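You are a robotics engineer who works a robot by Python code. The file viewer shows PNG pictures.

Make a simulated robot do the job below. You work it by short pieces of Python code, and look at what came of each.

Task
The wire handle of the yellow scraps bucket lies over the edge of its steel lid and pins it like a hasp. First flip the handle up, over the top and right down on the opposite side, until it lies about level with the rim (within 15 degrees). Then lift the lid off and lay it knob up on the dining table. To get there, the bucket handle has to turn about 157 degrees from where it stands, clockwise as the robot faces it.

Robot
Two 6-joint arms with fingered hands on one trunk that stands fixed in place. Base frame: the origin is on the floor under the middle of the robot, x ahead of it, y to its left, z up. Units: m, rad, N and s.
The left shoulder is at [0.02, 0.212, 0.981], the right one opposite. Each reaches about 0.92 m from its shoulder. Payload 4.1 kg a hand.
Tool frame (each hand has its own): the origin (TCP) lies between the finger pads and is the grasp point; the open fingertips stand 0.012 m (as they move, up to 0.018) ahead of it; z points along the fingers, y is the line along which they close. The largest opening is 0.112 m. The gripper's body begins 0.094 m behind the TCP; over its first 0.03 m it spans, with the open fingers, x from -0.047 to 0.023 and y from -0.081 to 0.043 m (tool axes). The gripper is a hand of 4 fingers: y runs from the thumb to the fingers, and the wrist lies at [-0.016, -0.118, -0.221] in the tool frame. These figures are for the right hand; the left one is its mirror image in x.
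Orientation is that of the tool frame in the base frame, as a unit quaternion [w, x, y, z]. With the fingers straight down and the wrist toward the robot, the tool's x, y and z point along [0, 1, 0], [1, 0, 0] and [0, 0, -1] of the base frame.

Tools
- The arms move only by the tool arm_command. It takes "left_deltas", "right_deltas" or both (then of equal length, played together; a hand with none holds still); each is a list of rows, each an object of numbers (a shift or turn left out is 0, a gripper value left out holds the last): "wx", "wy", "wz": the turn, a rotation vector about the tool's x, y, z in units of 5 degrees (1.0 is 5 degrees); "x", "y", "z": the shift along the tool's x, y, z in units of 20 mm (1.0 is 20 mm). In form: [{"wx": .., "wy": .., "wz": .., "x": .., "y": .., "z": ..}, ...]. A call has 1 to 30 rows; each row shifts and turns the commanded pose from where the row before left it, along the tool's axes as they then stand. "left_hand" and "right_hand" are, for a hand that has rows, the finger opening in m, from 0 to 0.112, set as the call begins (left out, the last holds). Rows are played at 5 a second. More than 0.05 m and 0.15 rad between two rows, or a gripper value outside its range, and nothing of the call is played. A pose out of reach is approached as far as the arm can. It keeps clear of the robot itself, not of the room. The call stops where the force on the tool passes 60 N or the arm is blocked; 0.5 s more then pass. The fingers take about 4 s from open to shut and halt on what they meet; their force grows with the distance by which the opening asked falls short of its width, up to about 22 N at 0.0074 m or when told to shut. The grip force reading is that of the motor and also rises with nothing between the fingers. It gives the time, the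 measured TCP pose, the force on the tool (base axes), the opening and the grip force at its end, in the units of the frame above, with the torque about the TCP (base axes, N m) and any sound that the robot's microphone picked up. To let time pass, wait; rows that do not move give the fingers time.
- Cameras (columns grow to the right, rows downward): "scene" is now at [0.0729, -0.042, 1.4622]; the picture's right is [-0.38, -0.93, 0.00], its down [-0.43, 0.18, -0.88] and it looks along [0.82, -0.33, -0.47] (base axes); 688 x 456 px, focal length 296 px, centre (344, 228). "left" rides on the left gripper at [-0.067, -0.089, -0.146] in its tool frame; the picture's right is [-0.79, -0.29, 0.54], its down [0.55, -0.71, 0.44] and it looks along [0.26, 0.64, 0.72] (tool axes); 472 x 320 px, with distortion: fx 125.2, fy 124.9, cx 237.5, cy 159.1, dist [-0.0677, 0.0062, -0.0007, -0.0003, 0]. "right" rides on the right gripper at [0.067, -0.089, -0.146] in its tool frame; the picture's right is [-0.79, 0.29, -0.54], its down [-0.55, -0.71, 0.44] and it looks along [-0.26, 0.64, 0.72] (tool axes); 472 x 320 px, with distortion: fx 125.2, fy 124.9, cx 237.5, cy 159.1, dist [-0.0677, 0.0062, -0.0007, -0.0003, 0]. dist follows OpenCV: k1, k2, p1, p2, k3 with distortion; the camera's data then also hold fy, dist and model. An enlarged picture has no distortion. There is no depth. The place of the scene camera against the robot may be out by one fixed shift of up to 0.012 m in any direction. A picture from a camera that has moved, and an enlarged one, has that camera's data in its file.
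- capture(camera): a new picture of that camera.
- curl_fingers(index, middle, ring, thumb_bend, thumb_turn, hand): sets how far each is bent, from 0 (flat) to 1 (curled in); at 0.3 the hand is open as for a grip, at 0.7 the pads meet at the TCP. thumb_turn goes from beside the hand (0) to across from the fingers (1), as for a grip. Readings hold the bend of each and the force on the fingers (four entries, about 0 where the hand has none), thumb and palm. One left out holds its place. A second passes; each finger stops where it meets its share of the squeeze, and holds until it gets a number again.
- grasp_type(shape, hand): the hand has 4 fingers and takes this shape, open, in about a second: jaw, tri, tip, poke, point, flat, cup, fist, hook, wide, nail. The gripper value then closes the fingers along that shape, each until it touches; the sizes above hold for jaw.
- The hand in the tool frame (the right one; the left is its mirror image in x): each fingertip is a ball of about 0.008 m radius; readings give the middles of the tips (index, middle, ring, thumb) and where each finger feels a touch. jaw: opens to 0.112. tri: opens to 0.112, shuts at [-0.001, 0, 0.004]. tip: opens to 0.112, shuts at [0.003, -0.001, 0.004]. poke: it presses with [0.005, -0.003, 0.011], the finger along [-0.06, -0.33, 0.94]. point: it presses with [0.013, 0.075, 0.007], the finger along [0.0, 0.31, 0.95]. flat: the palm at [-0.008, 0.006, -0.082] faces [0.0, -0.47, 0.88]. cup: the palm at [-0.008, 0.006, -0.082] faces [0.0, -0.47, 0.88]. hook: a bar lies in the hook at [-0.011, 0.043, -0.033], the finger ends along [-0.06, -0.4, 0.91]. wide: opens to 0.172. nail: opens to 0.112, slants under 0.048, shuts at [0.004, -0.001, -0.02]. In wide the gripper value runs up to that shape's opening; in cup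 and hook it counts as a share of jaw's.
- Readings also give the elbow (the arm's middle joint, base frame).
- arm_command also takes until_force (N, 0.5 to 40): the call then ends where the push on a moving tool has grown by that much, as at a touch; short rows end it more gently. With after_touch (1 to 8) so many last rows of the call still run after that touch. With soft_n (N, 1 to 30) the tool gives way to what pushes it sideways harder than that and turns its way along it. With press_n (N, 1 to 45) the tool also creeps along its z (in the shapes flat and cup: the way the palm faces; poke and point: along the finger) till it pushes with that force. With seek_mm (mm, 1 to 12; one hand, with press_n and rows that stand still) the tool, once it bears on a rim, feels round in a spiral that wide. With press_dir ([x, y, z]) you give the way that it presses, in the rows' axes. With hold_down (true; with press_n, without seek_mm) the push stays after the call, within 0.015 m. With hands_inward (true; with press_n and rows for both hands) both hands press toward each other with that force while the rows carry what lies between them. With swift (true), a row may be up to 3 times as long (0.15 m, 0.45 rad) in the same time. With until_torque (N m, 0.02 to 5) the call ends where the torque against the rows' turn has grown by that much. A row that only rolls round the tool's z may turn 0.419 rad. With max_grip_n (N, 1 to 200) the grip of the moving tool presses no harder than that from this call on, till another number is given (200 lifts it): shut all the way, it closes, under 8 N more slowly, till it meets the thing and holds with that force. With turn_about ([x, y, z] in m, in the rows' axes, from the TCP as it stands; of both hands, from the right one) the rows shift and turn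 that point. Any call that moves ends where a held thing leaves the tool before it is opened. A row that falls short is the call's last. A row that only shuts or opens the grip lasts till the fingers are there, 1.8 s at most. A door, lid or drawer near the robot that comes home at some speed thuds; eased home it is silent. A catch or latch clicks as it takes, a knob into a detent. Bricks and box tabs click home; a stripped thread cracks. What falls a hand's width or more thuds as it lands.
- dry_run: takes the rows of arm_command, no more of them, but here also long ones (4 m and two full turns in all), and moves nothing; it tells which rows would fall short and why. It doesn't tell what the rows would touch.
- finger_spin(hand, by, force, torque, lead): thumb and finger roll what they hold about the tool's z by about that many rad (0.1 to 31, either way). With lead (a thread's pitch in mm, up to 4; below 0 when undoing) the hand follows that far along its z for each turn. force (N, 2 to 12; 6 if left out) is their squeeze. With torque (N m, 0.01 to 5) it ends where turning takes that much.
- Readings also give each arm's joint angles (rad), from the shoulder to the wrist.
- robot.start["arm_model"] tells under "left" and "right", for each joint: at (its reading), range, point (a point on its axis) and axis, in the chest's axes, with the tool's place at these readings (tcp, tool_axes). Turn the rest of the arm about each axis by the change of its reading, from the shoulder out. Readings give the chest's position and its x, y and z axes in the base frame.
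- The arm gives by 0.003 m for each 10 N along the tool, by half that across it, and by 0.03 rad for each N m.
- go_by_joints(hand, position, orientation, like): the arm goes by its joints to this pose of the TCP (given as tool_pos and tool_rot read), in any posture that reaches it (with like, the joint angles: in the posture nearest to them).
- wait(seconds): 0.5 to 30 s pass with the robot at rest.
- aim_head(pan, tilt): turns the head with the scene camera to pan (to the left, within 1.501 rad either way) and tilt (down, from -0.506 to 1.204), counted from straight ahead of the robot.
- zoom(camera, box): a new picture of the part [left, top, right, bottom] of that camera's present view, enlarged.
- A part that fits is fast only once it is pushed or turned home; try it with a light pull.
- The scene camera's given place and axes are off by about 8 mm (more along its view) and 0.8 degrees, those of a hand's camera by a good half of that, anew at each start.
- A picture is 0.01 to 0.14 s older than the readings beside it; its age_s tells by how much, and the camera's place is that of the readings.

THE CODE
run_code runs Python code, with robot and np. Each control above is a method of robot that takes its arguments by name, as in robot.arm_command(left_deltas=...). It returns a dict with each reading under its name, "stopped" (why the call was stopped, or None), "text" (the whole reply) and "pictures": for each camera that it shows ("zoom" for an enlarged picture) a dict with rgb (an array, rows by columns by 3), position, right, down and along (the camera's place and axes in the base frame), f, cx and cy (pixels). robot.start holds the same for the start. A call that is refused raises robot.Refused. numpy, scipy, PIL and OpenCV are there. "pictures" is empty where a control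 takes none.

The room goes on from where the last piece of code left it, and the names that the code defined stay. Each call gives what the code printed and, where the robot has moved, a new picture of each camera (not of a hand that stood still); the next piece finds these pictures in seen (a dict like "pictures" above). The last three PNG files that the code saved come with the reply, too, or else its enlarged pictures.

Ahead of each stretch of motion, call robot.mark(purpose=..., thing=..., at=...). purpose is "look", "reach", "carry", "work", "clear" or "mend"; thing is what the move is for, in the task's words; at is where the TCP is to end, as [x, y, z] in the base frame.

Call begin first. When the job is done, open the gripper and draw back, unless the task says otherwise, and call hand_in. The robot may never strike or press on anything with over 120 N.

Request:
begin()

```text
The code runs in /workdir/runs/start0.
time: 0.0
left_tool_pos: [0.3856, -0.071, 1.2343]
left_tool_rot: [0.0, 0.863, 0.505, 0.0]
left_force: [-0.1, -0.3, 0.1]
left_torque: [-0.03, 0.0, 0.03]
left_grip_width: 0.1113
left_gripper_force: 0.0
left_shape: jaw
left_bend: [0.3, 0.3, 0.3, 0.3, 0.97]
left_finger forces: [0.1, 0.0, 0.1, 0.0, 0.1, 0.0]
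left_fingertips: [[-0.0115, 0.0627, 0.0038], [0.0107, 0.0644, 0.0042], [0.0349, 0.0641, 0.0], [-0.0003, -0.0642, 0.0015]]
left_joint angles: [-1.049, 0.349, 0.0, 1.325, -0.504, 1.213, 0.555]
left_elbow: [0.103, 0.1931, 1.3453]
right_tool_pos: [0.3068, -0.3485, 1.2582]
right_tool_rot: [0.001, 0.863, 0.505, 0.0]
right_force: [-0.3, 0.3, -1.3]
right_torque: [-0.01, 0.0, -0.01]
right_grip_width: 0.1116
right_gripper_force: 0.1
right_shape: jaw
right_bend: [0.3, 0.3, 0.3, 0.3, 0.97]
right_finger forces: [0.0, 0.0, 0.0, 0.0, 0.1, 0.1]
right_fingertips: [[0.0112, 0.0628, 0.0035], [-0.0105, 0.0642, 0.0043], [-0.0339, 0.0638, 0.0002], [0.0011, -0.0637, 0.0022]]
right_joint angles: [-0.66, -0.288, 0.0, 1.674, -0.859, 1.614, 0.96]
right_elbow: [-0.038, -0.3817, 1.3107]
chest position: [0.0008, 0.0009, 0.9809]
chest axes: [[1.0, 0.0, 0.0], [0.0, 1.0, 0.0], [0.0, 0.0, 1.0]]
head pan, tilt: [-0.387, 0.485]
at 0 s; pictures: scene, right, left
```

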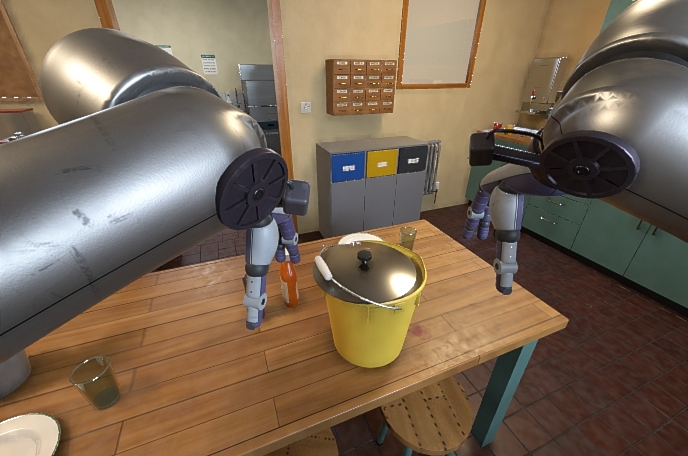

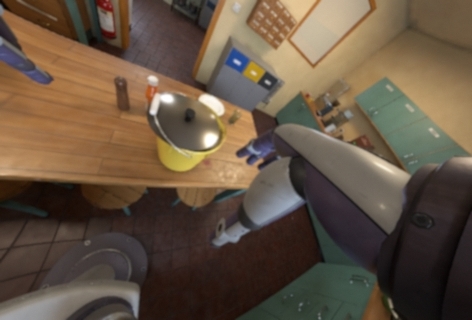

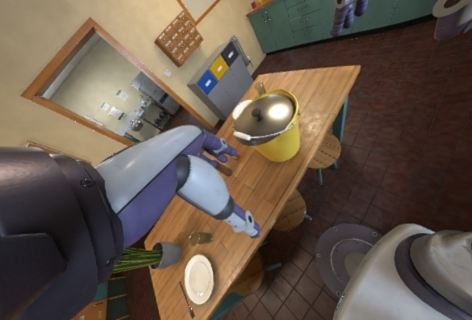

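```python
import json
from PIL import Image
s=robot.start
print(s.keys())
print(s['arm_model'])
for k,p in s['pictures'].items():
    print(k,{a:(b if a!='rgb' else b.shape) for a,b in p.items()})
z=robot.zoom(camera='scene',box=[295,225,445,375])
zs=z['pictures']['zoom']
print({a:(b if a!='rgb' else b.shape) for a,b in zs.items()})
z=robot.zoom(camera='right',box=[135,80,235,180]); zr=z['pictures']['zoom']
print({a:(b if a!='rgb' else b.shape) for a,b in zr.items()})
z=robot.zoom(camera='left',box=[220,75,320,175]); zl=z['pictures']['zoom']
print({a:(b if a!='rgb' else b.shape) for a,b in zl.items()})
```

```text
dict_keys(['stopped', 'text', 'time', 'left_tool_pos', 'left_tool_rot', 'left_force', 'left_torque', 'left_grip_width', 'left_gripper_force', 'left_shape', 'left_bend', 'left_finger forces', 'left_fingertips', 'left_joint angles', 'left_elbow', 'right_tool_pos', 'right_tool_rot', 'right_force', 'right_torque', 'right_grip_width', 'right_gripper_force', 'right_shape', 'right_bend', 'right_finger forces', 'right_fingertips', 'right_joint angles', 'right_elbow', 'chest position', 'chest axes', 'head pan, tilt', 'pictures', 'arm_model'])
{'left': {'at': [-1.04877, 0.34994, 0.0, 1.32436, -0.50492, 1.21231, 0.55501], 'range': [[-2.25147, 2.25147], [-1.46608, 2.05949], [0.0, 0.0], [0.03491, 2.56563], [-2.86234, 2.86234], [-2.00713, 2.00713], [-3.00197, 3.00197]], 'point': [[0.02, 0.1566, -0.1514], [0.02, 0.2119, 0.0], [0.0391, 0.2167, 0.1099], [0.1006, 0.1959, 0.3648], [0.1471, 0.1292, 0.4178], [0.2908, 0.0013, 0.4755], [0.3275, -0.0194, 0.4196]], 'axis': [[0.0, 0.3429, 0.9394], [0.8669, 0.4683, -0.171], [0.0, 0.0, 0.0], [0.8669, 0.4683, -0.171], [-0.4959, 0.8454, -0.1986], [0.7836, 0.5342, 0.3171], [-0.5244, 0.2951, 0.7987]], 'slides': [False, False, False, False, False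, False, False], 'tcp': [0.3857, -0.0711, 0.2541], 'tool_axes': [[0.4904, 0.8715, 0.0], [0.8715, -0.4904, -0.0001], [-0.0001, 0.0, -1.0]]}, 'right': {'at': [-0.65921, -0.2878, 0.0, 1.67342, -0.8594, 1.6146, 0.96063], 'range': [[-2.25147, 2.25147], [-1.46608, 2.05949], [0.0, 0.0], [0.03491, 2.56563], [-2.86234, 2.86234], [-2.00713, 2.00713], [-3.00197, 3.00197]], 'point': [[0.02, -0.1566, -0.1514], [0.02, -0.2119, 0.0], [-0.005, -0.2669, 0.0939], [-0.036, -0.3786, 0.3301], [0.0286, -0.3495, 0.3963], [0.195, -0.3049, 0.4996], [0.2317, -0.3256, 0.4437]], 'axis': [[0.0, 0.3429, -0.9394], [-0.6125, 0.7425, 0.2711], [0.0, 0.0, 0.0], [-0.6125, 0.7425, 0.2711], [0.777, 0.5024, 0.3794], [-0.2896, 0.8203, -0.4932], [0.5245, -0.295, -0.7987]], 'slides': [False, False, False, False, False, False, False], 'tcp': [0.3061, -0.3485, 0.2783], 'tool_axes': [[0.4903, 0.8716, 0.0], [0.8716, -0.4903, -0.0001], [-0.0001, 0.0, -1.0]]}}
scene {'position': array([ 0.0729, -0.042 ,  1.4622]), 'right': array([-0.3774, -0.9261,  0.    ]), 'down': array([-0.4321,  0.1761, -0.8845]), 'along': array([ 0.8191, -0.3338, -0.4666]), 'f': 295.7, 'cx': 344.0, 'cy': 228.0, 'age_s': 0.042, 'rgb': (456, 688, 3)}
right {'position': array([ 0.2619, -0.2463,  1.4046]), 'right': array([-0.1387, -0.8309,  0.5389]), 'down': array([-0.8906, -0.1334, -0.4349]), 'along': array([ 0.4333, -0.5402, -0.7214]), 'f': 125.2, 'cx': 237.5, 'cy': 159.1, 'fy': 124.9, 'dist': array([-0.0677,  0.0062, -0.0007, -0.0003,  0.    ]), 'model': 'radial', 'age_s': 0.019, 'rgb': (320, 472, 3)}
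left {'position': array([ 0.274 , -0.0859,  1.3816]), 'right': array([-0.6387, -0.5503, -0.5378]), 'down': array([-0.349 ,  0.8301, -0.4348]), 'along': array([ 0.6858, -0.0901, -0.7222]), 'f': 125.2, 'cx': 237.5, 'cy': 159.1, 'fy': 124.9, 'dist': array([-0.0677,  0.0062, -0.0007, -0.0003,  0.    ]), 'model': 'radial', 'age_s': 0.016, 'rgb': (320, 472, 3)}
{'position': array([ 0.0729, -0.042 ,  1.4622]), 'right': array([-0.3774, -0.9261,  0.    ]), 'down': array([-0.4321,  0.1761, -0.8845]), 'along': array([ 0.8191, -0.3338, -0.4666]), 'f': 898.9, 'cx': 265.0, 'cy': 9.1, 'age_s': 0.042, 'rgb': (456, 688, 3)}
{'position': array([ 0.2619, -0.2463,  1.4046]), 'right': array([-0.1387, -0.8309,  0.5389]), 'down': array([-0.8906, -0.1334, -0.4349]), 'along': array([ 0.4333, -0.5402, -0.7214]), 'f': 371.2, 'cx': 403.6, 'cy': 253.3, 'age_s': 0.019, 'rgb': (319, 472, 3)}
{'position': array([ 0.274 , -0.0859,  1.3816]), 'right': array([-0.6387, -0.5503, -0.5378]), 'down': array([-0.349 ,  0.8301, -0.4348]), 'along': array([ 0.6858, -0.0901, -0.7222]), 'f': 375.8, 'cx': 131.0, 'cy': 269.4, 'age_s': 0.016, 'rgb': (319, 472, 3)}
at 0 s; pictures: 002_zoom.png, 003_zoom.png, 004_zoom.png
```

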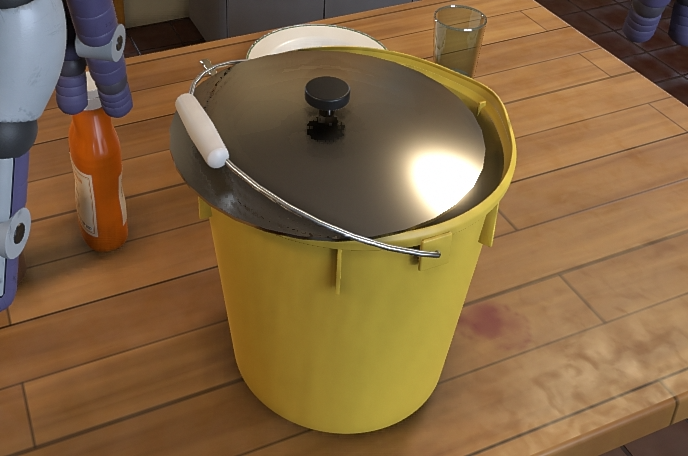

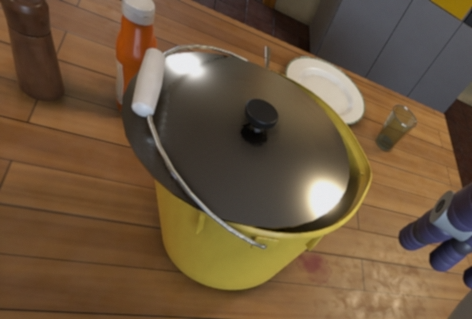

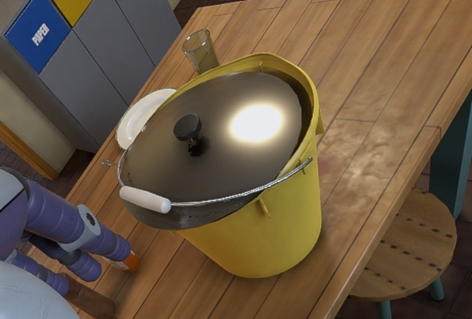

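```python
import cv2
def save(p,name,sc=2):
    im=Image.fromarray(p['rgb'].astype(np.uint8)); im=im.resize((int(im.width*sc),int(im.height*sc)),Image.BICUBIC); im.save(name)
def Z(cam,box): return robot.zoom(camera=cam,box=box)['pictures']['zoom']
zs=Z('scene',[305,232,435,318]); save(zs,'a.png',2)
zr=Z('right',[140,88,232,158]); save(zr,'b.png',3)
zl=Z('left',[222,83,312,151]); save(zl,'c.png',3)
for p in (zs,zr,zl): print({a:(b if a!='rgb' else b.shape) for a,b in p.items()})
```

```text
{'position': array([ 0.0729, -0.042 ,  1.4622]), 'right': array([-0.3774, -0.9261,  0.    ]), 'down': array([-0.4321,  0.1761, -0.8845]), 'along': array([ 0.8191, -0.3338, -0.4666]), 'f': 1564.9, 'cx': 206.4, 'cy': -20.7, 'age_s': 0.042, 'rgb': (456, 688, 3)}
{'position': array([ 0.2619, -0.2463,  1.4046]), 'right': array([-0.1387, -0.8309,  0.5389]), 'down': array([-0.8906, -0.1334, -0.4349]), 'along': array([ 0.4333, -0.5402, -0.7214]), 'f': 532.9, 'cx': 469.1, 'cy': 323.5, 'age_s': 0.019, 'rgb': (319, 472, 3)}
{'position': array([ 0.274 , -0.0859,  1.3816]), 'right': array([-0.6387, -0.5503, -0.5378]), 'down': array([-0.349 ,  0.8301, -0.4348]), 'along': array([ 0.6858, -0.0901, -0.7222]), 'f': 553.7, 'cx': 97.6, 'cy': 354.8, 'age_s': 0.016, 'rgb': (319, 472, 3)}
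at 0 s; pictures: a.png, b.png, c.png
```

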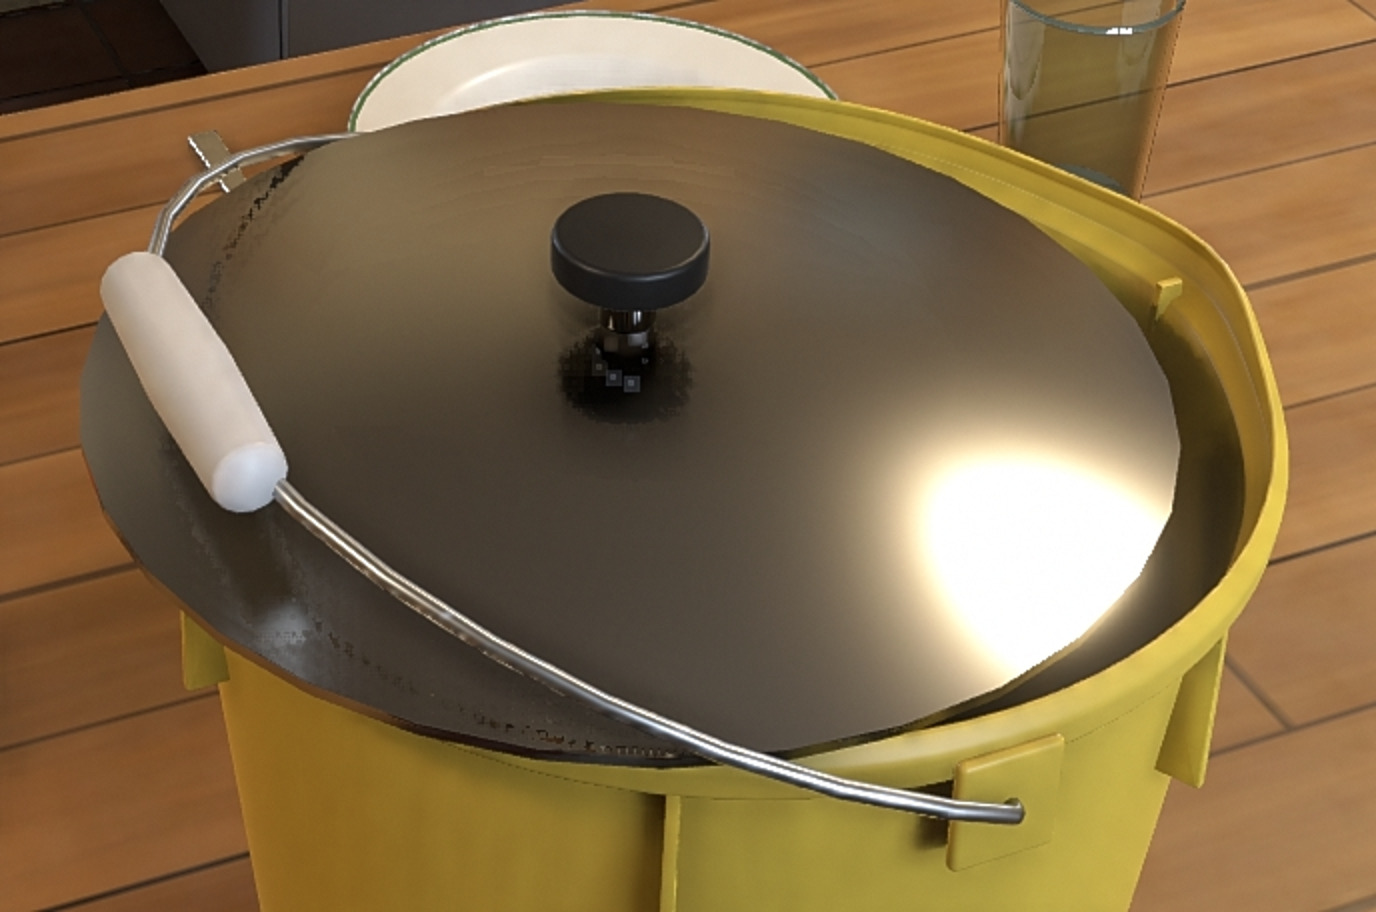

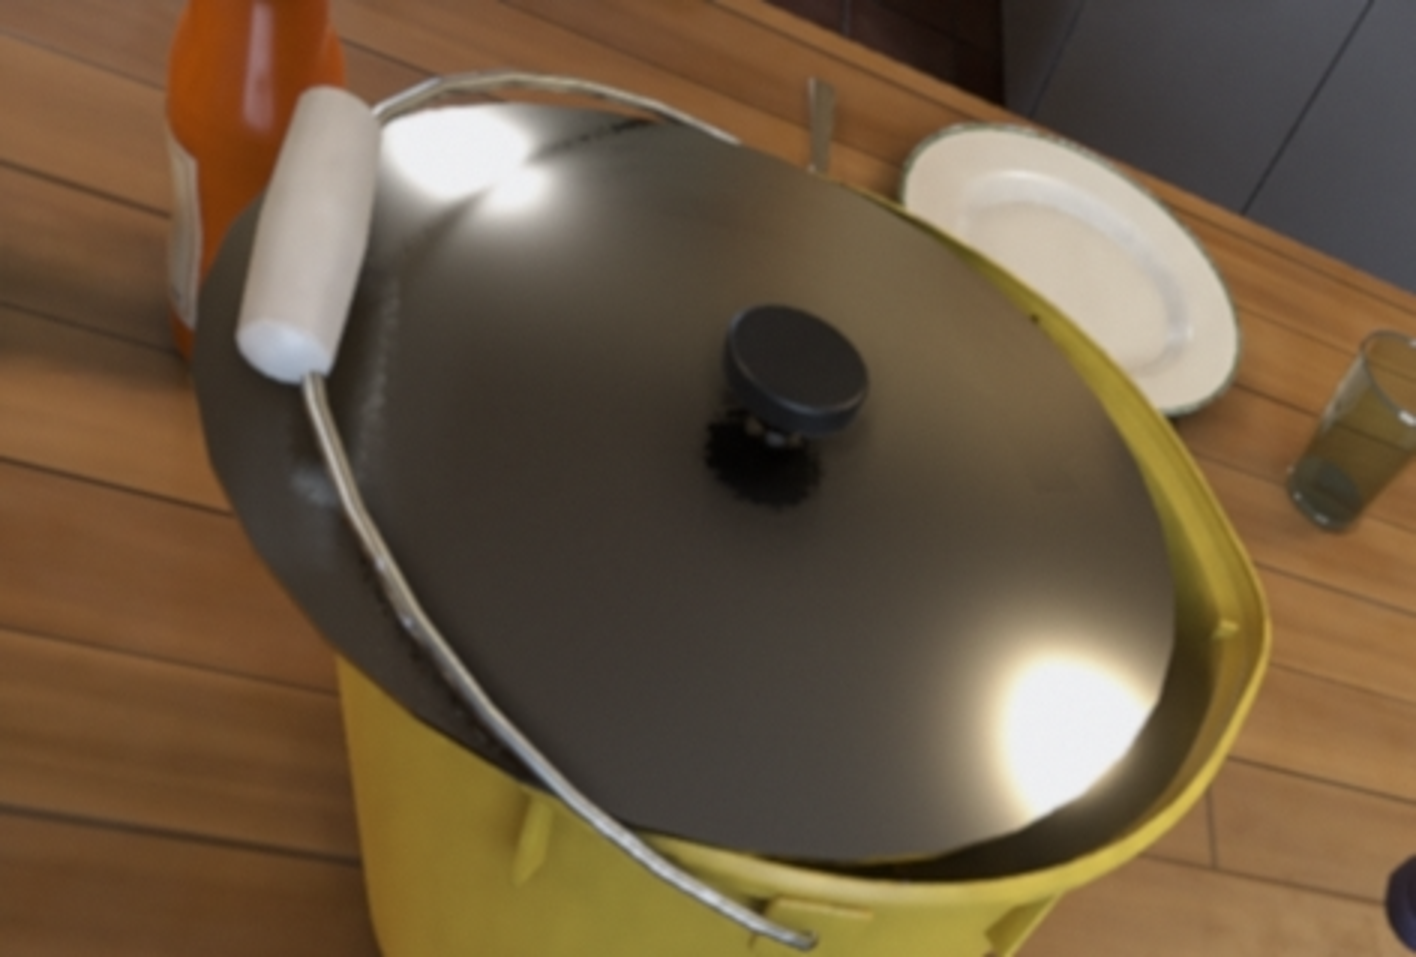

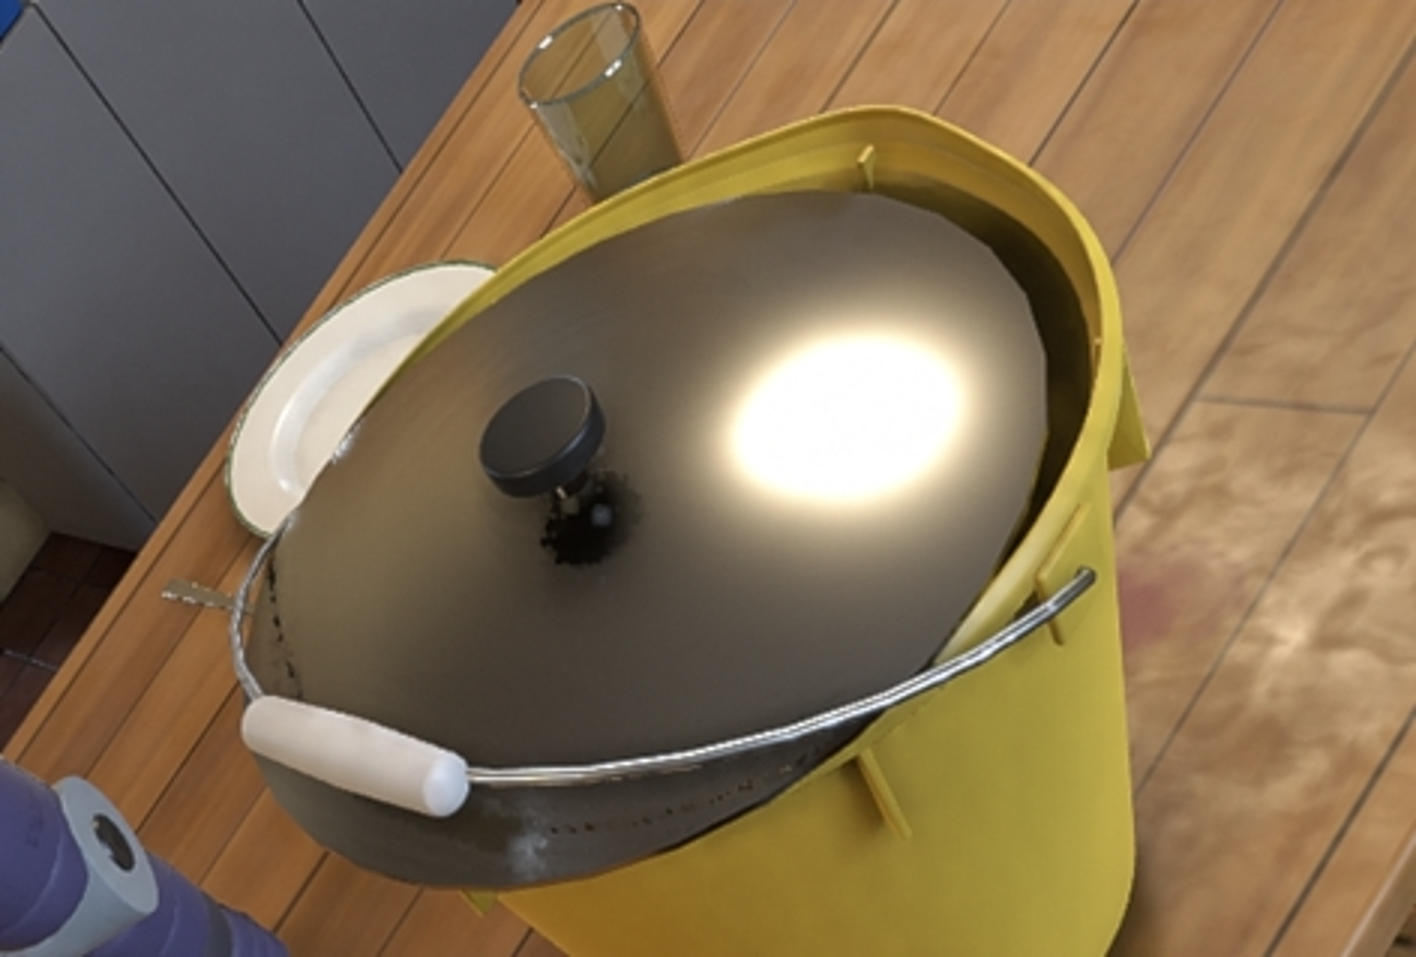

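```python
def ray(p,u,v,sc=1):
    u=(u+0.5)/sc-0.5; v=(v+0.5)/sc-0.5
    if 'dist' in p:
        K=np.array([[p['f'],0,p['cx']],[0,p['fy'],p['cy']],[0,0,1]])
        x,y=cv2.undistortPoints(np.array([[[u,v]]],float),K,np.array(p['dist']))[0,0]
    else:
        x=(u-p['cx'])/p['f']; y=(v-p['cy'])/p['f']
    d=x*np.array(p['right'])+y*np.array(p['down'])+np.array(p['along'])
    return np.array(p['position']),d/np.linalg.norm(d)
def tri(rs):
    A=np.zeros((3,3));b=np.zeros(3)
    for o,d in rs:
        M=np.eye(3)-np.outer(d,d);A+=M;b+=M@o
    X=np.linalg.solve(A,b)
    return X,[float(np.linalg.norm(np.cross(X-o,d))) for o,d in rs]
def proj(p,X,sc=1):
    X=np.atleast_2d(X)-np.array(p['position'])
    x=X@np.array(p['right']);y=X@np.array(p['down']);z=X@np.array(p['along'])
    x=x/z;y=y/z
    if 'dist' in p:
        k1,k2,p1,p2,k3=p['dist'];r2=x*x+y*y;g=1+k1*r2+k2*r2*r2
        x,y=x*g+2*p1*x*y+p2*(r2+2*x*x),y*g+p1*(r2+2*y*y)+2*p2*x*y
        uv=np.stack([x*p['f']+p['cx'],y*p['fy']+p['cy']],1)
    else: uv=np.stack([x*p['f']+p['cx'],y*p['f']+p['cy']],1)
    return (uv+0.5)*sc-0.5
def onz(r,z):
    o,d=r;return o+d*(z-o[2])/d[2]
np.set_printoptions(precision=4,suppress=True)
P={'knob':((631,236),(797,357),(536,426)),'piv':((1018,812),(808,940),(1087,577)),'gn':((250,477),(282,350),(447,785)),'gf':((135,283),(338,115),(262,725)),'rib':((1168,283),(1228,628),(868,150)),
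'plateTR':((1060,737),(872,915),(1086,506)),'fork':((202,135),(821,80),(166,590))}
for k,(a,b,c) in P.items():
    rs=[ray(zs,*a,2),ray(zr,*b,3),ray(zl,*c,3)]
    X,e=tri(rs);print(k,X,np.array(e),'|',tri(rs[:2])[0],tri(rs[1:])[0],tri([rs[0],rs[2]])[0])
```

```text
knob [ 0.6272 -0.323   1.0683] [0.0053 0.0013 0.0049] | [ 0.6341 -0.3246  1.0599] [ 0.6202 -0.32    1.078 ] [ 0.6522 -0.3383  1.048 ]
piv [ 0.484  -0.3463  1.0035] [0.0033 0.0018 0.005 ] | [ 0.485  -0.3465  0.9984] [ 0.4795 -0.3427  1.0142] [ 0.4953 -0.3568  0.9892]
gn [ 0.5848 -0.2122  1.0597] [0.0051 0.0021 0.0043] | [ 0.5859 -0.2115  1.0561] [ 0.579  -0.2113  1.0694] [ 0.6336 -0.2313  1.0148]
gf [ 0.6666 -0.2124  1.0591] [0.0059 0.0027 0.004 ] | [ 0.6682 -0.2119  1.0557] [ 0.6606 -0.2115  1.0679] [ 0.7598 -0.2419  0.9881]
rib [ 0.6282 -0.4832  1.0136] [0.0058 0.0023 0.0066] | [ 0.646  -0.4955  0.9929] [ 0.6207 -0.4784  1.0239] [ 0.6257 -0.4796  1.0171]
plateTR [ 0.4894 -0.3599  1.0143] [0.0033 0.0021 0.005 ] | [ 0.491  -0.3605  1.0085] [ 0.4852 -0.357   1.0234] [ 0.4975 -0.367   1.0053]
fork [ 1.1938 -0.3995  0.7622] [0.0048 0.0009 0.0056] | [ 1.2025 -0.401   0.7533] [ 1.1779 -0.3957  0.7759] [ 1.4037 -0.469   0.6266]
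at 0 s; pictures: none, as the robot has not moved
```

```python
from scipy.spatial.transform import Rotation as Rot
from PIL import ImageDraw
def RQ(q): return Rot.from_quat([q[1],q[2],q[3],q[0]]).as_matrix()
def QR(R):
    q=Rot.from_matrix(R).as_quat();return [q[3],q[0],q[1],q[2]]
def pose(s,h): return np.array(s[h+'_tool_pos']),RQ(s[h+'_tool_rot'])
def tips(s,h):
    p,R=pose(s,h);return p+np.array(s[h+'_fingertips'])@R.T
def draw(p,name,pts,sc=2,r=4,lines=[],ret=False):
    im=Image.fromarray(p['rgb'].astype(np.uint8)); im=im.resize((int(im.width*sc),int(im.height*sc)),Image.BICUBIC)
    d=ImageDraw.Draw(im)
    for X in pts:
        (u,v),=proj(p,X,sc)
        rr=r if r>1 else r*p['f']*sc/((X-p['position'])@p['along'])
        d.ellipse([u-rr,v-rr,u+rr,v+rr],outline=(255,0,0));d.point([u,v],fill=(255,0,0))
    for L in lines:
        d.line([tuple(x) for x in proj(p,L,sc)],fill=(0,255,255))
    if ret: return im
    im.save(name)
TL=tips(s,'left');TR=tips(s,'right')
allt=list(TL)+list(TR)
c1=Z('scene',[220,235,340,335]);c2=Z('scene',[440,205,560,305])
draw(c1,'a.png',allt,2,0.008);draw(c2,'b.png',allt,2,0.008)
c3=Z('right',[195,130,290,255]);c4=Z('left',[190,125,285,250]);c5=Z('right',[0,30,80,95]);c6=Z('left',[315,0,385,50])
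im=Image.new('RGB',(472*4,320*4))
for i,c in enumerate((c3,c4,c5,c6)): im.paste(draw(c,'',[t for t in allt if (t-c['position'])@c['along']>0.01],2,0.008,ret=True),((i%2)*944,(i//2)*640))
im.save('c.png')
```

```text
at 0 s; pictures: a.png, b.png, c.png
```

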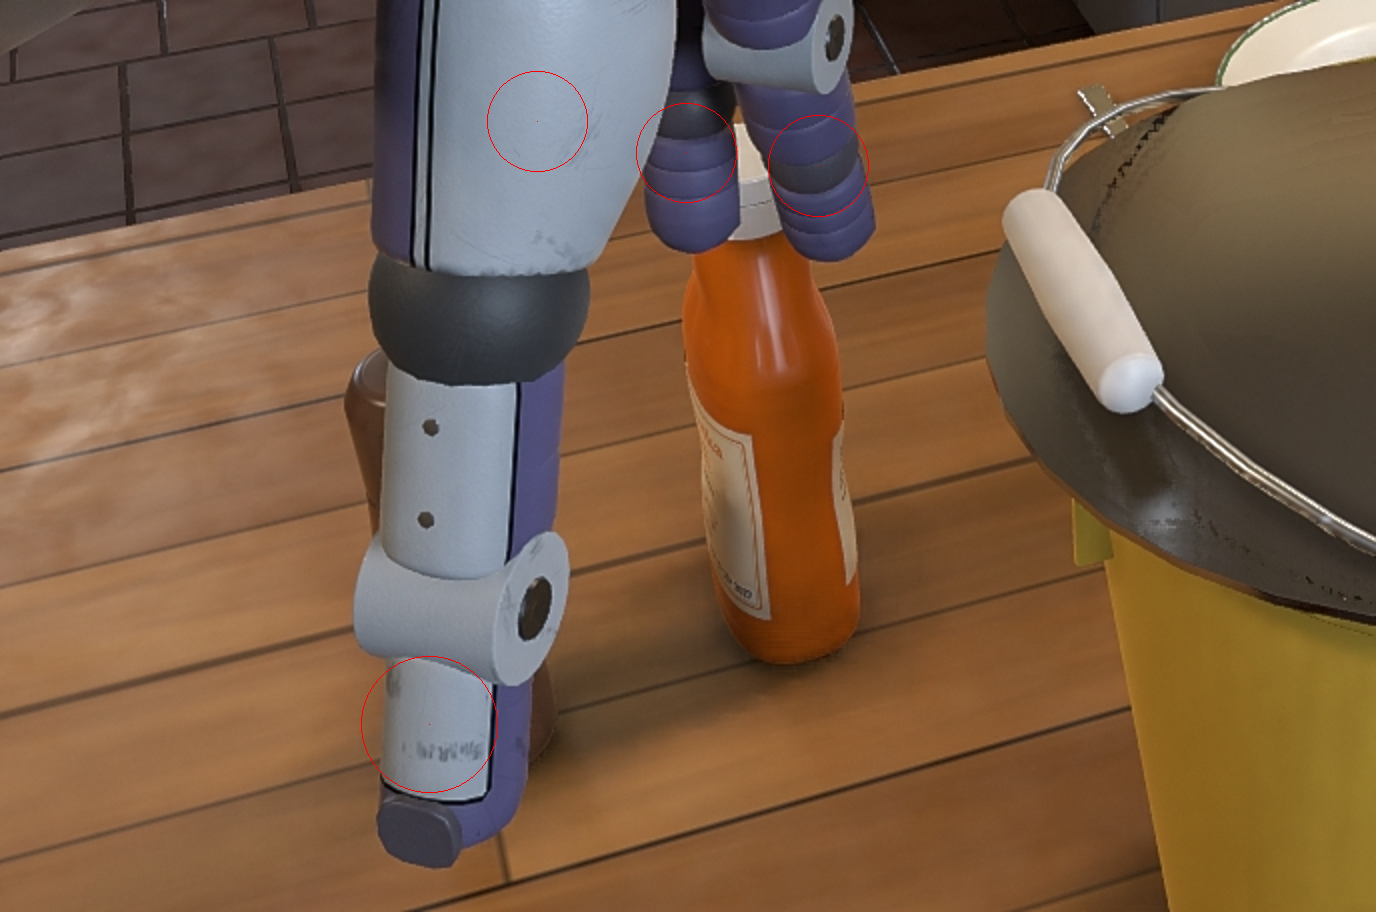

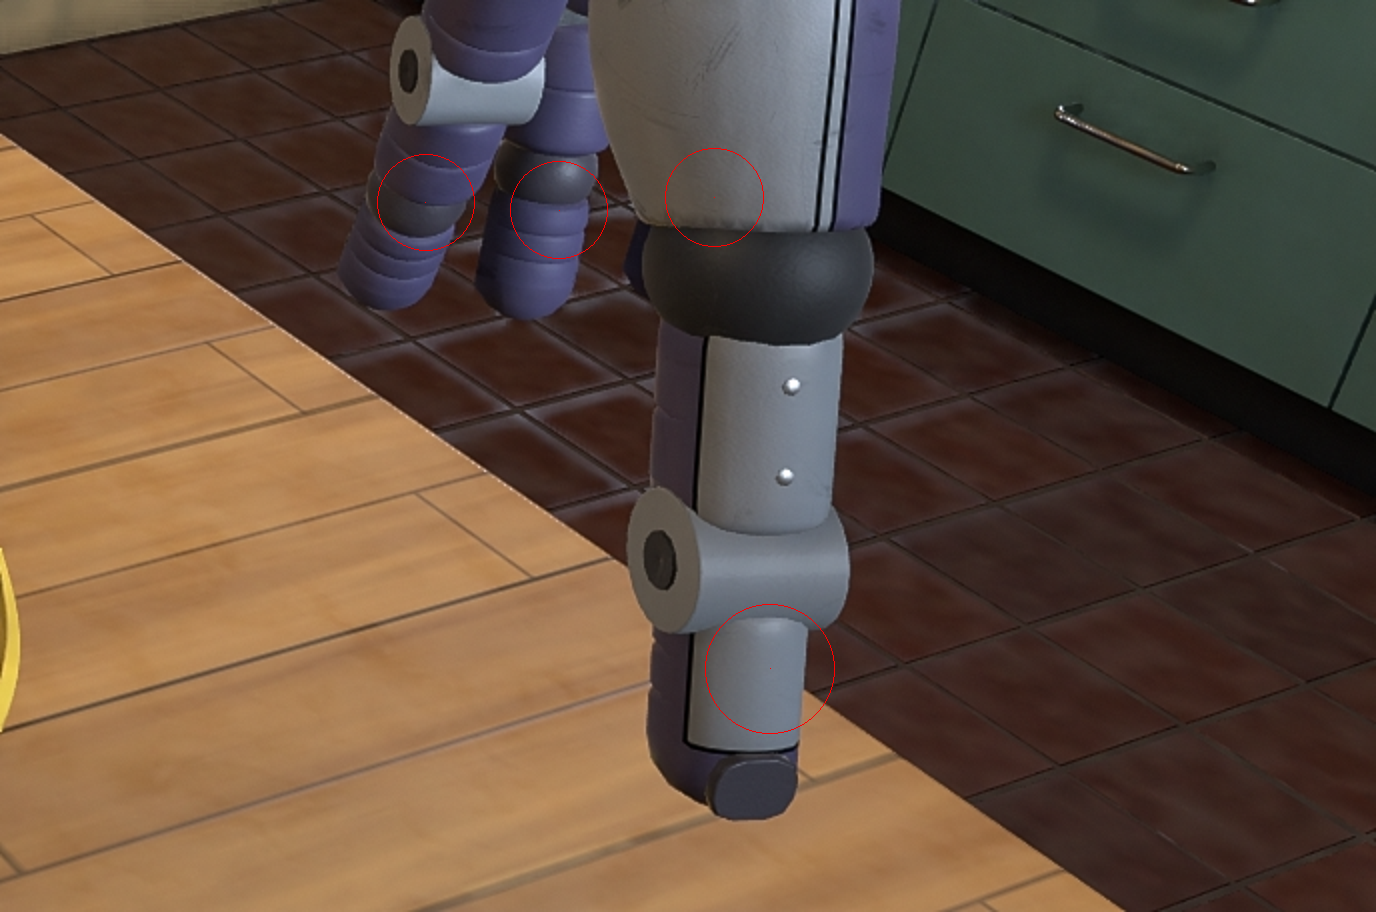

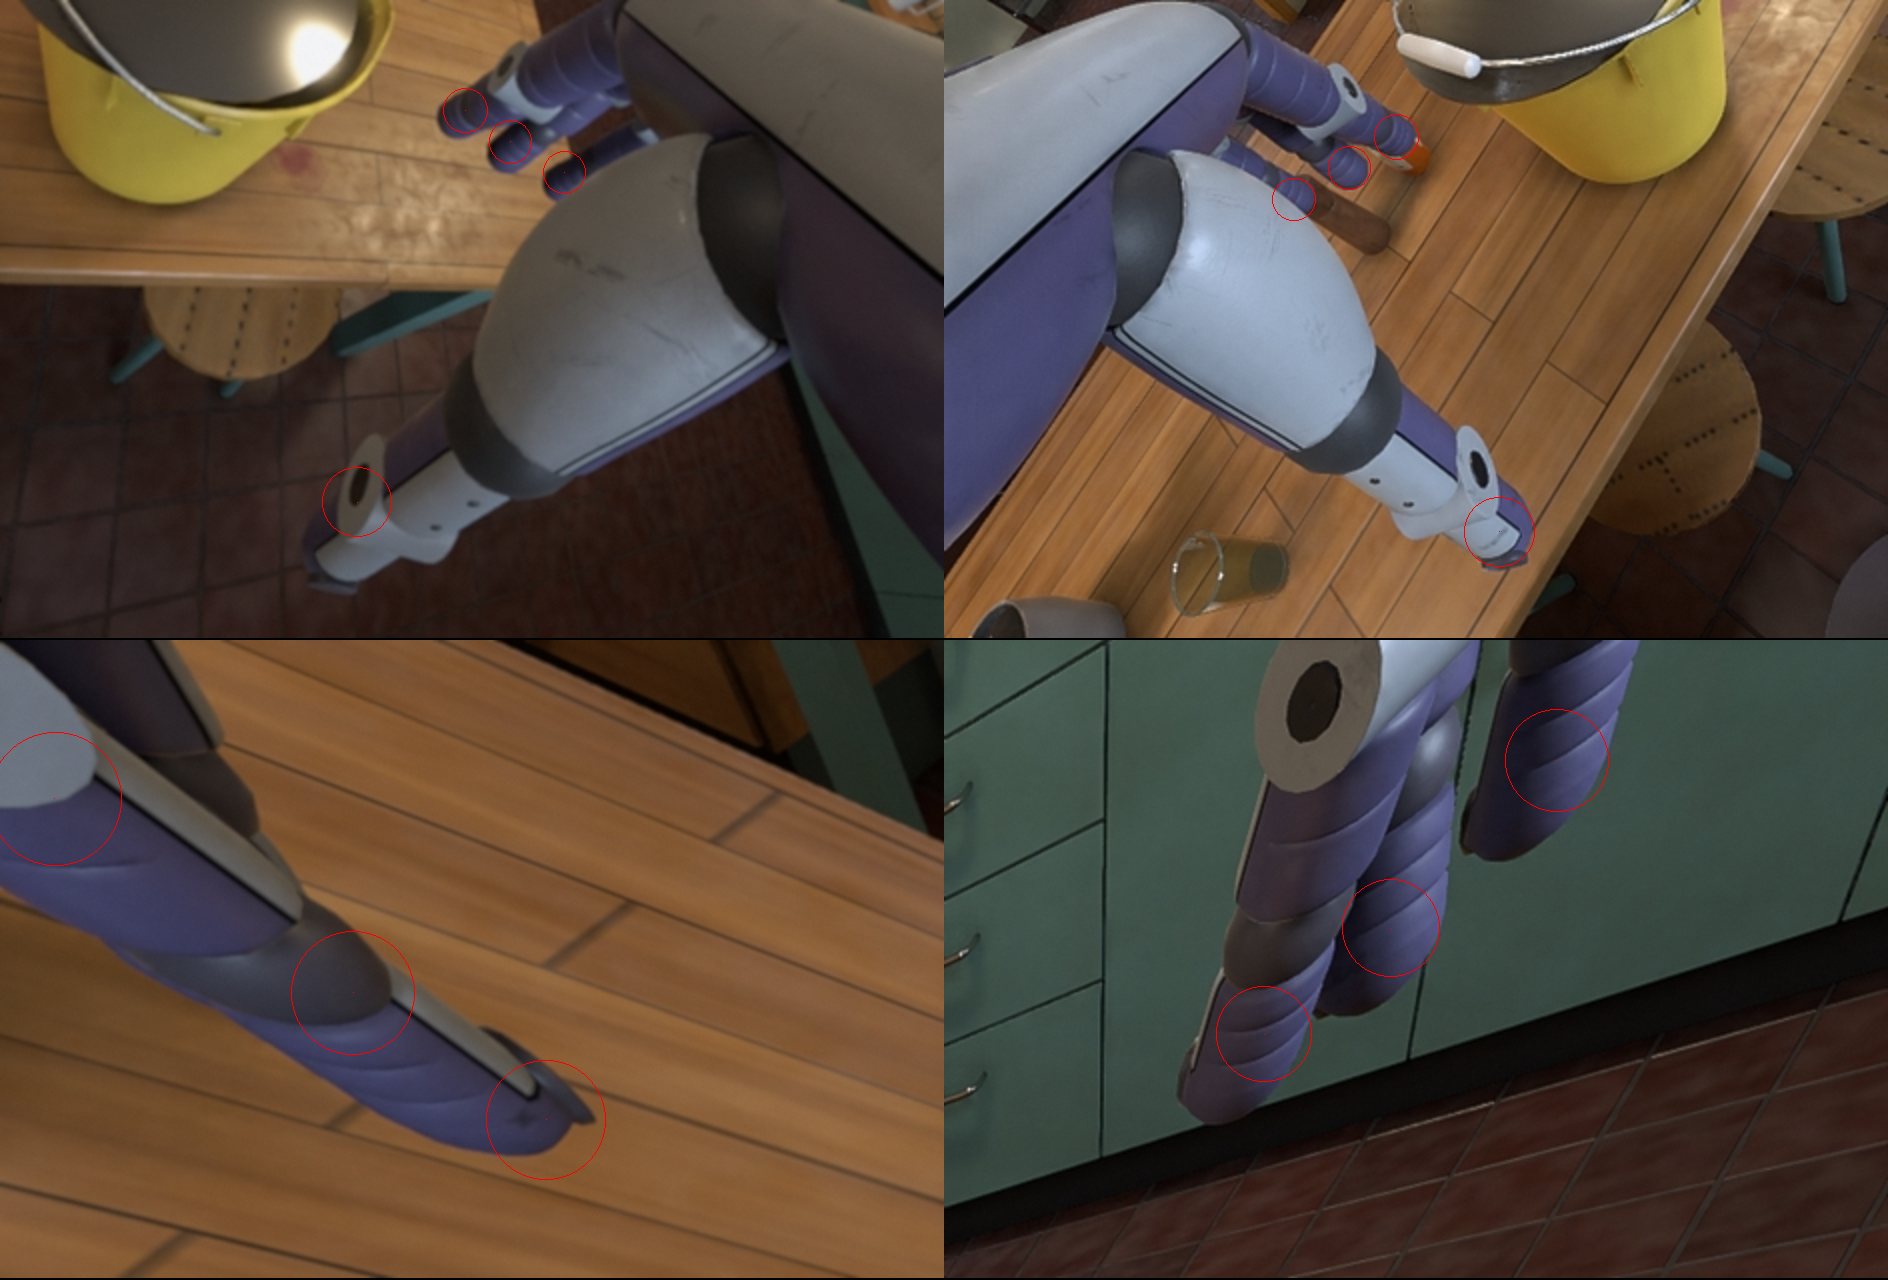

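```python
from scipy.optimize import least_squares
def camR(p): return np.stack([p['right'],p['down'],p['along']],1)
def rectify(p,d,f,W=700,H=700):
    d=d/np.linalg.norm(d); r=np.cross(d,[0,0,1.]); r/=np.linalg.norm(r); dn=np.cross(d,r)
    Rv=np.stack([r,dn,d],1);Kv=np.array([[f,0,W/2],[0,f,H/2],[0,0,1]]);K=np.array([[p['f'],0,p['cx']],[0,p['f'],p['cy']],[0,0,1]])
    Hm=K@camR(p).T@Rv@np.linalg.inv(Kv)
    im=cv2.warpPerspective(p['rgb'].astype(np.uint8),Hm,(W,H),flags=cv2.WARP_INVERSE_MAP|cv2.INTER_LINEAR)
    m=cv2.warpPerspective(np.full(p['rgb'].shape[:2],255,np.uint8),Hm,(W,H),flags=cv2.WARP_INVERSE_MAP)
    m=cv2.erode((m==255).astype(np.uint8)*255,np.ones((13,13),np.uint8))
    return dict(rgb=im,mask=m,position=p['position'],right=r,down=dn,along=d,f=f,cx=W/2,cy=H/2)
sift=cv2.SIFT_create(contrastThreshold=0.015)
def feats(cam,boxes):
    D=[];Rr=[]
    for b in boxes:
        p=Z(cam,b);h,w=p['rgb'].shape[:2]
        q=rectify(p,ray(p,w/2,h/2)[1],650,800,800)
        k,d=sift.detectAndCompute(cv2.cvtColor(q['rgb'],cv2.COLOR_RGB2GRAY),q['mask'])
        if d is None: continue
        D.append(d);Rr+= [ray(q,*kk.pt)[1] for kk in k]
    return np.vstack(D),np.array(Rr),np.array(p['position'])
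F={}
F['scene']=feats('scene',[[x,y,x+230,y+152] for x in (0,229,458) for y in (0,152,304)])
F['right']=feats('right',[[x,y,x+118,y+80] for x in (0,118,236,354) for y in (0,80)]+[[0,160,118,240],[118,160,236,240],[236,240,354,320]])
F['left']=feats('left',[[x,y,x+118,y+80] for x in (10,128,246) for y in (0,80)]+[[128,160,246,240],[246,160,364,240],[128,240,246,320]])
M=[]
for a,b in (('scene','right'),('scene','left'),('right','left')):
    mm=cv2.BFMatcher().knnMatch(F[a][0],F[b][0],k=2);n=0
    for m1,m2 in mm:
        if m1.distance<0.75*m2.distance:
            da=F[a][1][m1.queryIdx];db=F[b][1][m1.trainIdx];t=F[b][2]-F[a][2]
            nn=np.cross(t,da);nn/=np.linalg.norm(nn)
            X,e=tri([(F[a][2],da),(F[b][2],db)])
            if abs(nn@db)<0.04 and (X-F[a][2])@da>0.3 and (X-F[b][2])@db>0.3 and X[2]>-0.4: M.append((a,da,b,db));n+=1
    print(a,b,n)
Image.new('RGB',(8,8)).save('a.png')
```

```text
scene right 72
scene left 127
right left 184
at 0 s; pictures: a.png
```

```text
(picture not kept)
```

```python
cams=['scene','right','left']
C0={c:F[c][2] for c in cams}
ctrl=[('scene',ray(c1,828,215,2)[1],TL[0]),('scene',ray(c1,692,207,2)[1],TL[1]),('scene',ray(c1,458,783,2)[1],TL[3]),
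('scene',ray(c2,387,264,2)[1],TR[0]),('scene',ray(c2,526,272,2)[1],TR[1]),('scene',ray(c2,718,742,2)[1],TR[3]),
('right',ray(c3,457,118,2)[1],TR[0]),('right',ray(c3,507,153,2)[1],TR[1]),('right',ray(c3,335,552,2)[1],TR[3]),
('left',ray(c4,1398-944,138,2)[1],TL[0]),('left',ray(c4,1350-944,172,2)[1],TL[1]),('left',ray(c4,1503-944,535,2)[1],TL[3]),
('left',ray(c6,1228-944,1078-640,2)[1],TR[0]),('left',ray(c6,1513-944,815-640,2)[1],TR[2]),('right',ray(c5,505,1100-640,2)[1],TL[1])]
def corr(x,c):
    i=cams.index(c)*6;return C0[c]+x[i:i+3],Rot.from_rotvec(x[i+3:i+6]).as_matrix()
def res(x,parts=False):
    K={c:corr(x,c) for c in cams};r1=[]
    for a,da,b,db in M:
        da=K[a][1]@da;db=K[b][1]@db;t=K[b][0]-K[a][0];t/=np.linalg.norm(t)
        n1=np.cross(t,da);n2=np.cross(t,db)
        r1.append(n1@db/np.sqrt(n1@n1+n2@n2)/0.001)
    r1=np.array(r1);r1r=np.sign(r1)*np.sqrt(2*np.log1p(r1**2/2))
    r2=np.concatenate([np.cross(X-K[c][0],K[c][1]@d)/0.0015 for c,d,X in ctrl[:-1]])
    sg=np.array([.008]*3+[.009]*3+([.003]*3+[.005]*3)*2)
    if parts: return r1,r2
    return np.concatenate([r1r,r2,x/sg])
o=least_squares(res,np.zeros(18),x_scale=0.005);xc=o.x
print(xc.reshape(3,6));r1,r2=res(xc,True);print(np.median(abs(r1)),(abs(r1)<2).mean(),np.linalg.norm(r2.reshape(-1,3),axis=1)*1.5)
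CORR={}
for c in cams:
    Rc=camR(s['pictures'][c]);pp,dR=corr(xc,c);CORR[c]=(Rc.T@(pp-C0[c]),Rc.T@dR@Rc)
def fix(p,c):
    q=dict(p);Rc=camR(p);q['position']=p['position']+Rc@CORR[c][0];Rn=Rc@CORR[c][1];q['right'],q['down'],q['along']=Rn.T;return q
fs,fr,fl=fix(zs,'scene'),fix(zr,'right'),fix(zl,'left')
W={}
for k,(a,b,c) in P.items():
    rs=[ray(fs,*a,2),ray(fr,*b,3),ray(fl,*c,3)]
    X,e=tri(rs);W[k]=X;print(k,X,np.array(e),'|',tri(rs[:2])[0],tri(rs[1:])[0],tri([rs[0],rs[2]])[0])
```

```text
[[-0.0029  0.0039  0.0141 -0.0054  0.0023 -0.0049]
 [ 0.0041 -0.0043 -0.0029 -0.0086 -0.0038  0.0034]
 [-0.001  -0.0006  0.0028  0.0016  0.0028 -0.0032]]
0.39495023858007544 0.8590078328981723 [1.5573 0.7514 0.5293 0.9711 0.9233 0.3515 0.3833 1.23   3.7219 1.2242
 0.1491 1.2338 2.4752 2.2076]
knob [ 0.6272 -0.3267  1.0732] [0.0005 0.0005 0.0002] | [ 0.6282 -0.3269  1.0723] [ 0.6266 -0.3264  1.074 ] [ 0.6281 -0.3274  1.0721]
piv [ 0.4855 -0.3512  1.0066] [0.0005 0.0005 0.0003] | [ 0.4854 -0.3512  1.0069] [ 0.4855 -0.3509  1.0067] [ 0.4859 -0.352   1.0056]
gn [ 0.5891 -0.2169  1.0603] [0.0003 0.0003 0.0002] | [ 0.5894 -0.2168  1.06  ] [ 0.5887 -0.2168  1.0609] [ 0.5902 -0.2174  1.0591]
gf [ 0.6714 -0.217   1.0599] [0.0007 0.0008 0.0002] | [ 0.6713 -0.217   1.0601] [ 0.6714 -0.2169  1.0603] [ 0.6762 -0.2187  1.0558]
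rib [ 0.626  -0.4854  1.0209] [0.001  0.0006 0.0008] | [ 0.6296 -0.4878  1.0172] [ 0.6253 -0.4854  1.0217] [ 0.6227 -0.4818  1.0242]
plateTR [ 0.4903 -0.3644  1.0182] [0.0005 0.0004 0.0003] | [ 0.4902 -0.3643  1.0186] [ 0.4908 -0.3651  1.0169] [ 0.4888 -0.3626  1.0205]
fork [ 1.191  -0.4042  0.7688] [0.0015 0.0014 0.0013] | [ 1.1848 -0.4031  0.7732] [ 1.1964 -0.4048  0.7655] [ 1.2079 -0.4101  0.7569]
at 0 s; pictures: none, as the robot has not moved
```

```python
def fitcirc(obs,x0,tilt=False):
    rs=[ray(p,u,v,sc) for p,sc,L in obs for u,v in L]
    def f(x):
        n=np.array([x[4],x[5],1]) if tilt else np.array([0,0,1.])
        out=[]
        for o,d in rs:
            X=o+d*((x[:3]-o)@n)/(d@n);out.append(np.linalg.norm(X-x[:3])-x[3])
        return out
    o=least_squares(f,x0+([0,0] if tilt else []));return o.x,np.abs(o.fun).max()
lidobs=[(fs,2,[(80,400),(105,515),(200,620),(340,700),(580,752),(800,748),(1000,688),(1140,572),(1180,445),(1130,310),(1000,205),(850,138),(620,102),(430,118)]),
(fr,3,[(196,340),(215,470),(340,650),(680,840),(860,860),(1000,835),(1160,700),(1175,590),(1100,400),(950,245),(740,147),(235,225)]),
(fl,3,[(330,852),(470,888),(680,845),(980,605),(1045,430),(1030,300),(940,215),(800,192),(620,237),(450,330),(300,505)])]
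print('lid',fitcirc(lidobs,[.63,-.33,1.03,.13]),fitcirc(lidobs,[.63,-.33,1.03,.13],True))
for k,(a,b,c) in {'spout':((1225,260),(1270,635),(890,105)),'stem':((627,335),(775,425),(570,497))}.items():
    print(k,tri([ray(fs,*a,2),ray(fr,*b,3),ray(fl,*c,3)]))
t1=fix(Z('scene',[330,200,600,400]),'scene');t2=fix(Z('left',[235,45,375,185]),'left');t3=fix(Z('right',[100,60,290,200]),'right')
save(t1,'a.png',2);save(t2,'b.png',3);save(t3,'c.png',3)
```

```text
lid (array([ 0.6312, -0.3289,  1.0278,  0.1338]), np.float64(0.0033573641120389075)) (array([ 0.6305, -0.3287,  1.0281,  0.1331, -0.0062,  0.0039]), np.float64(0.003130486042599745))
spout (array([ 0.6249, -0.5005,  1.0248]), [0.00022591980836586387, 0.0004672843238368611, 0.0006746241415254462])
stem (array([ 0.6342, -0.3294,  1.0393]), [0.0009942652919003893, 0.0007912066099243915, 0.0005907738660995876])
at 0 s; pictures: a.png, b.png, c.png
```

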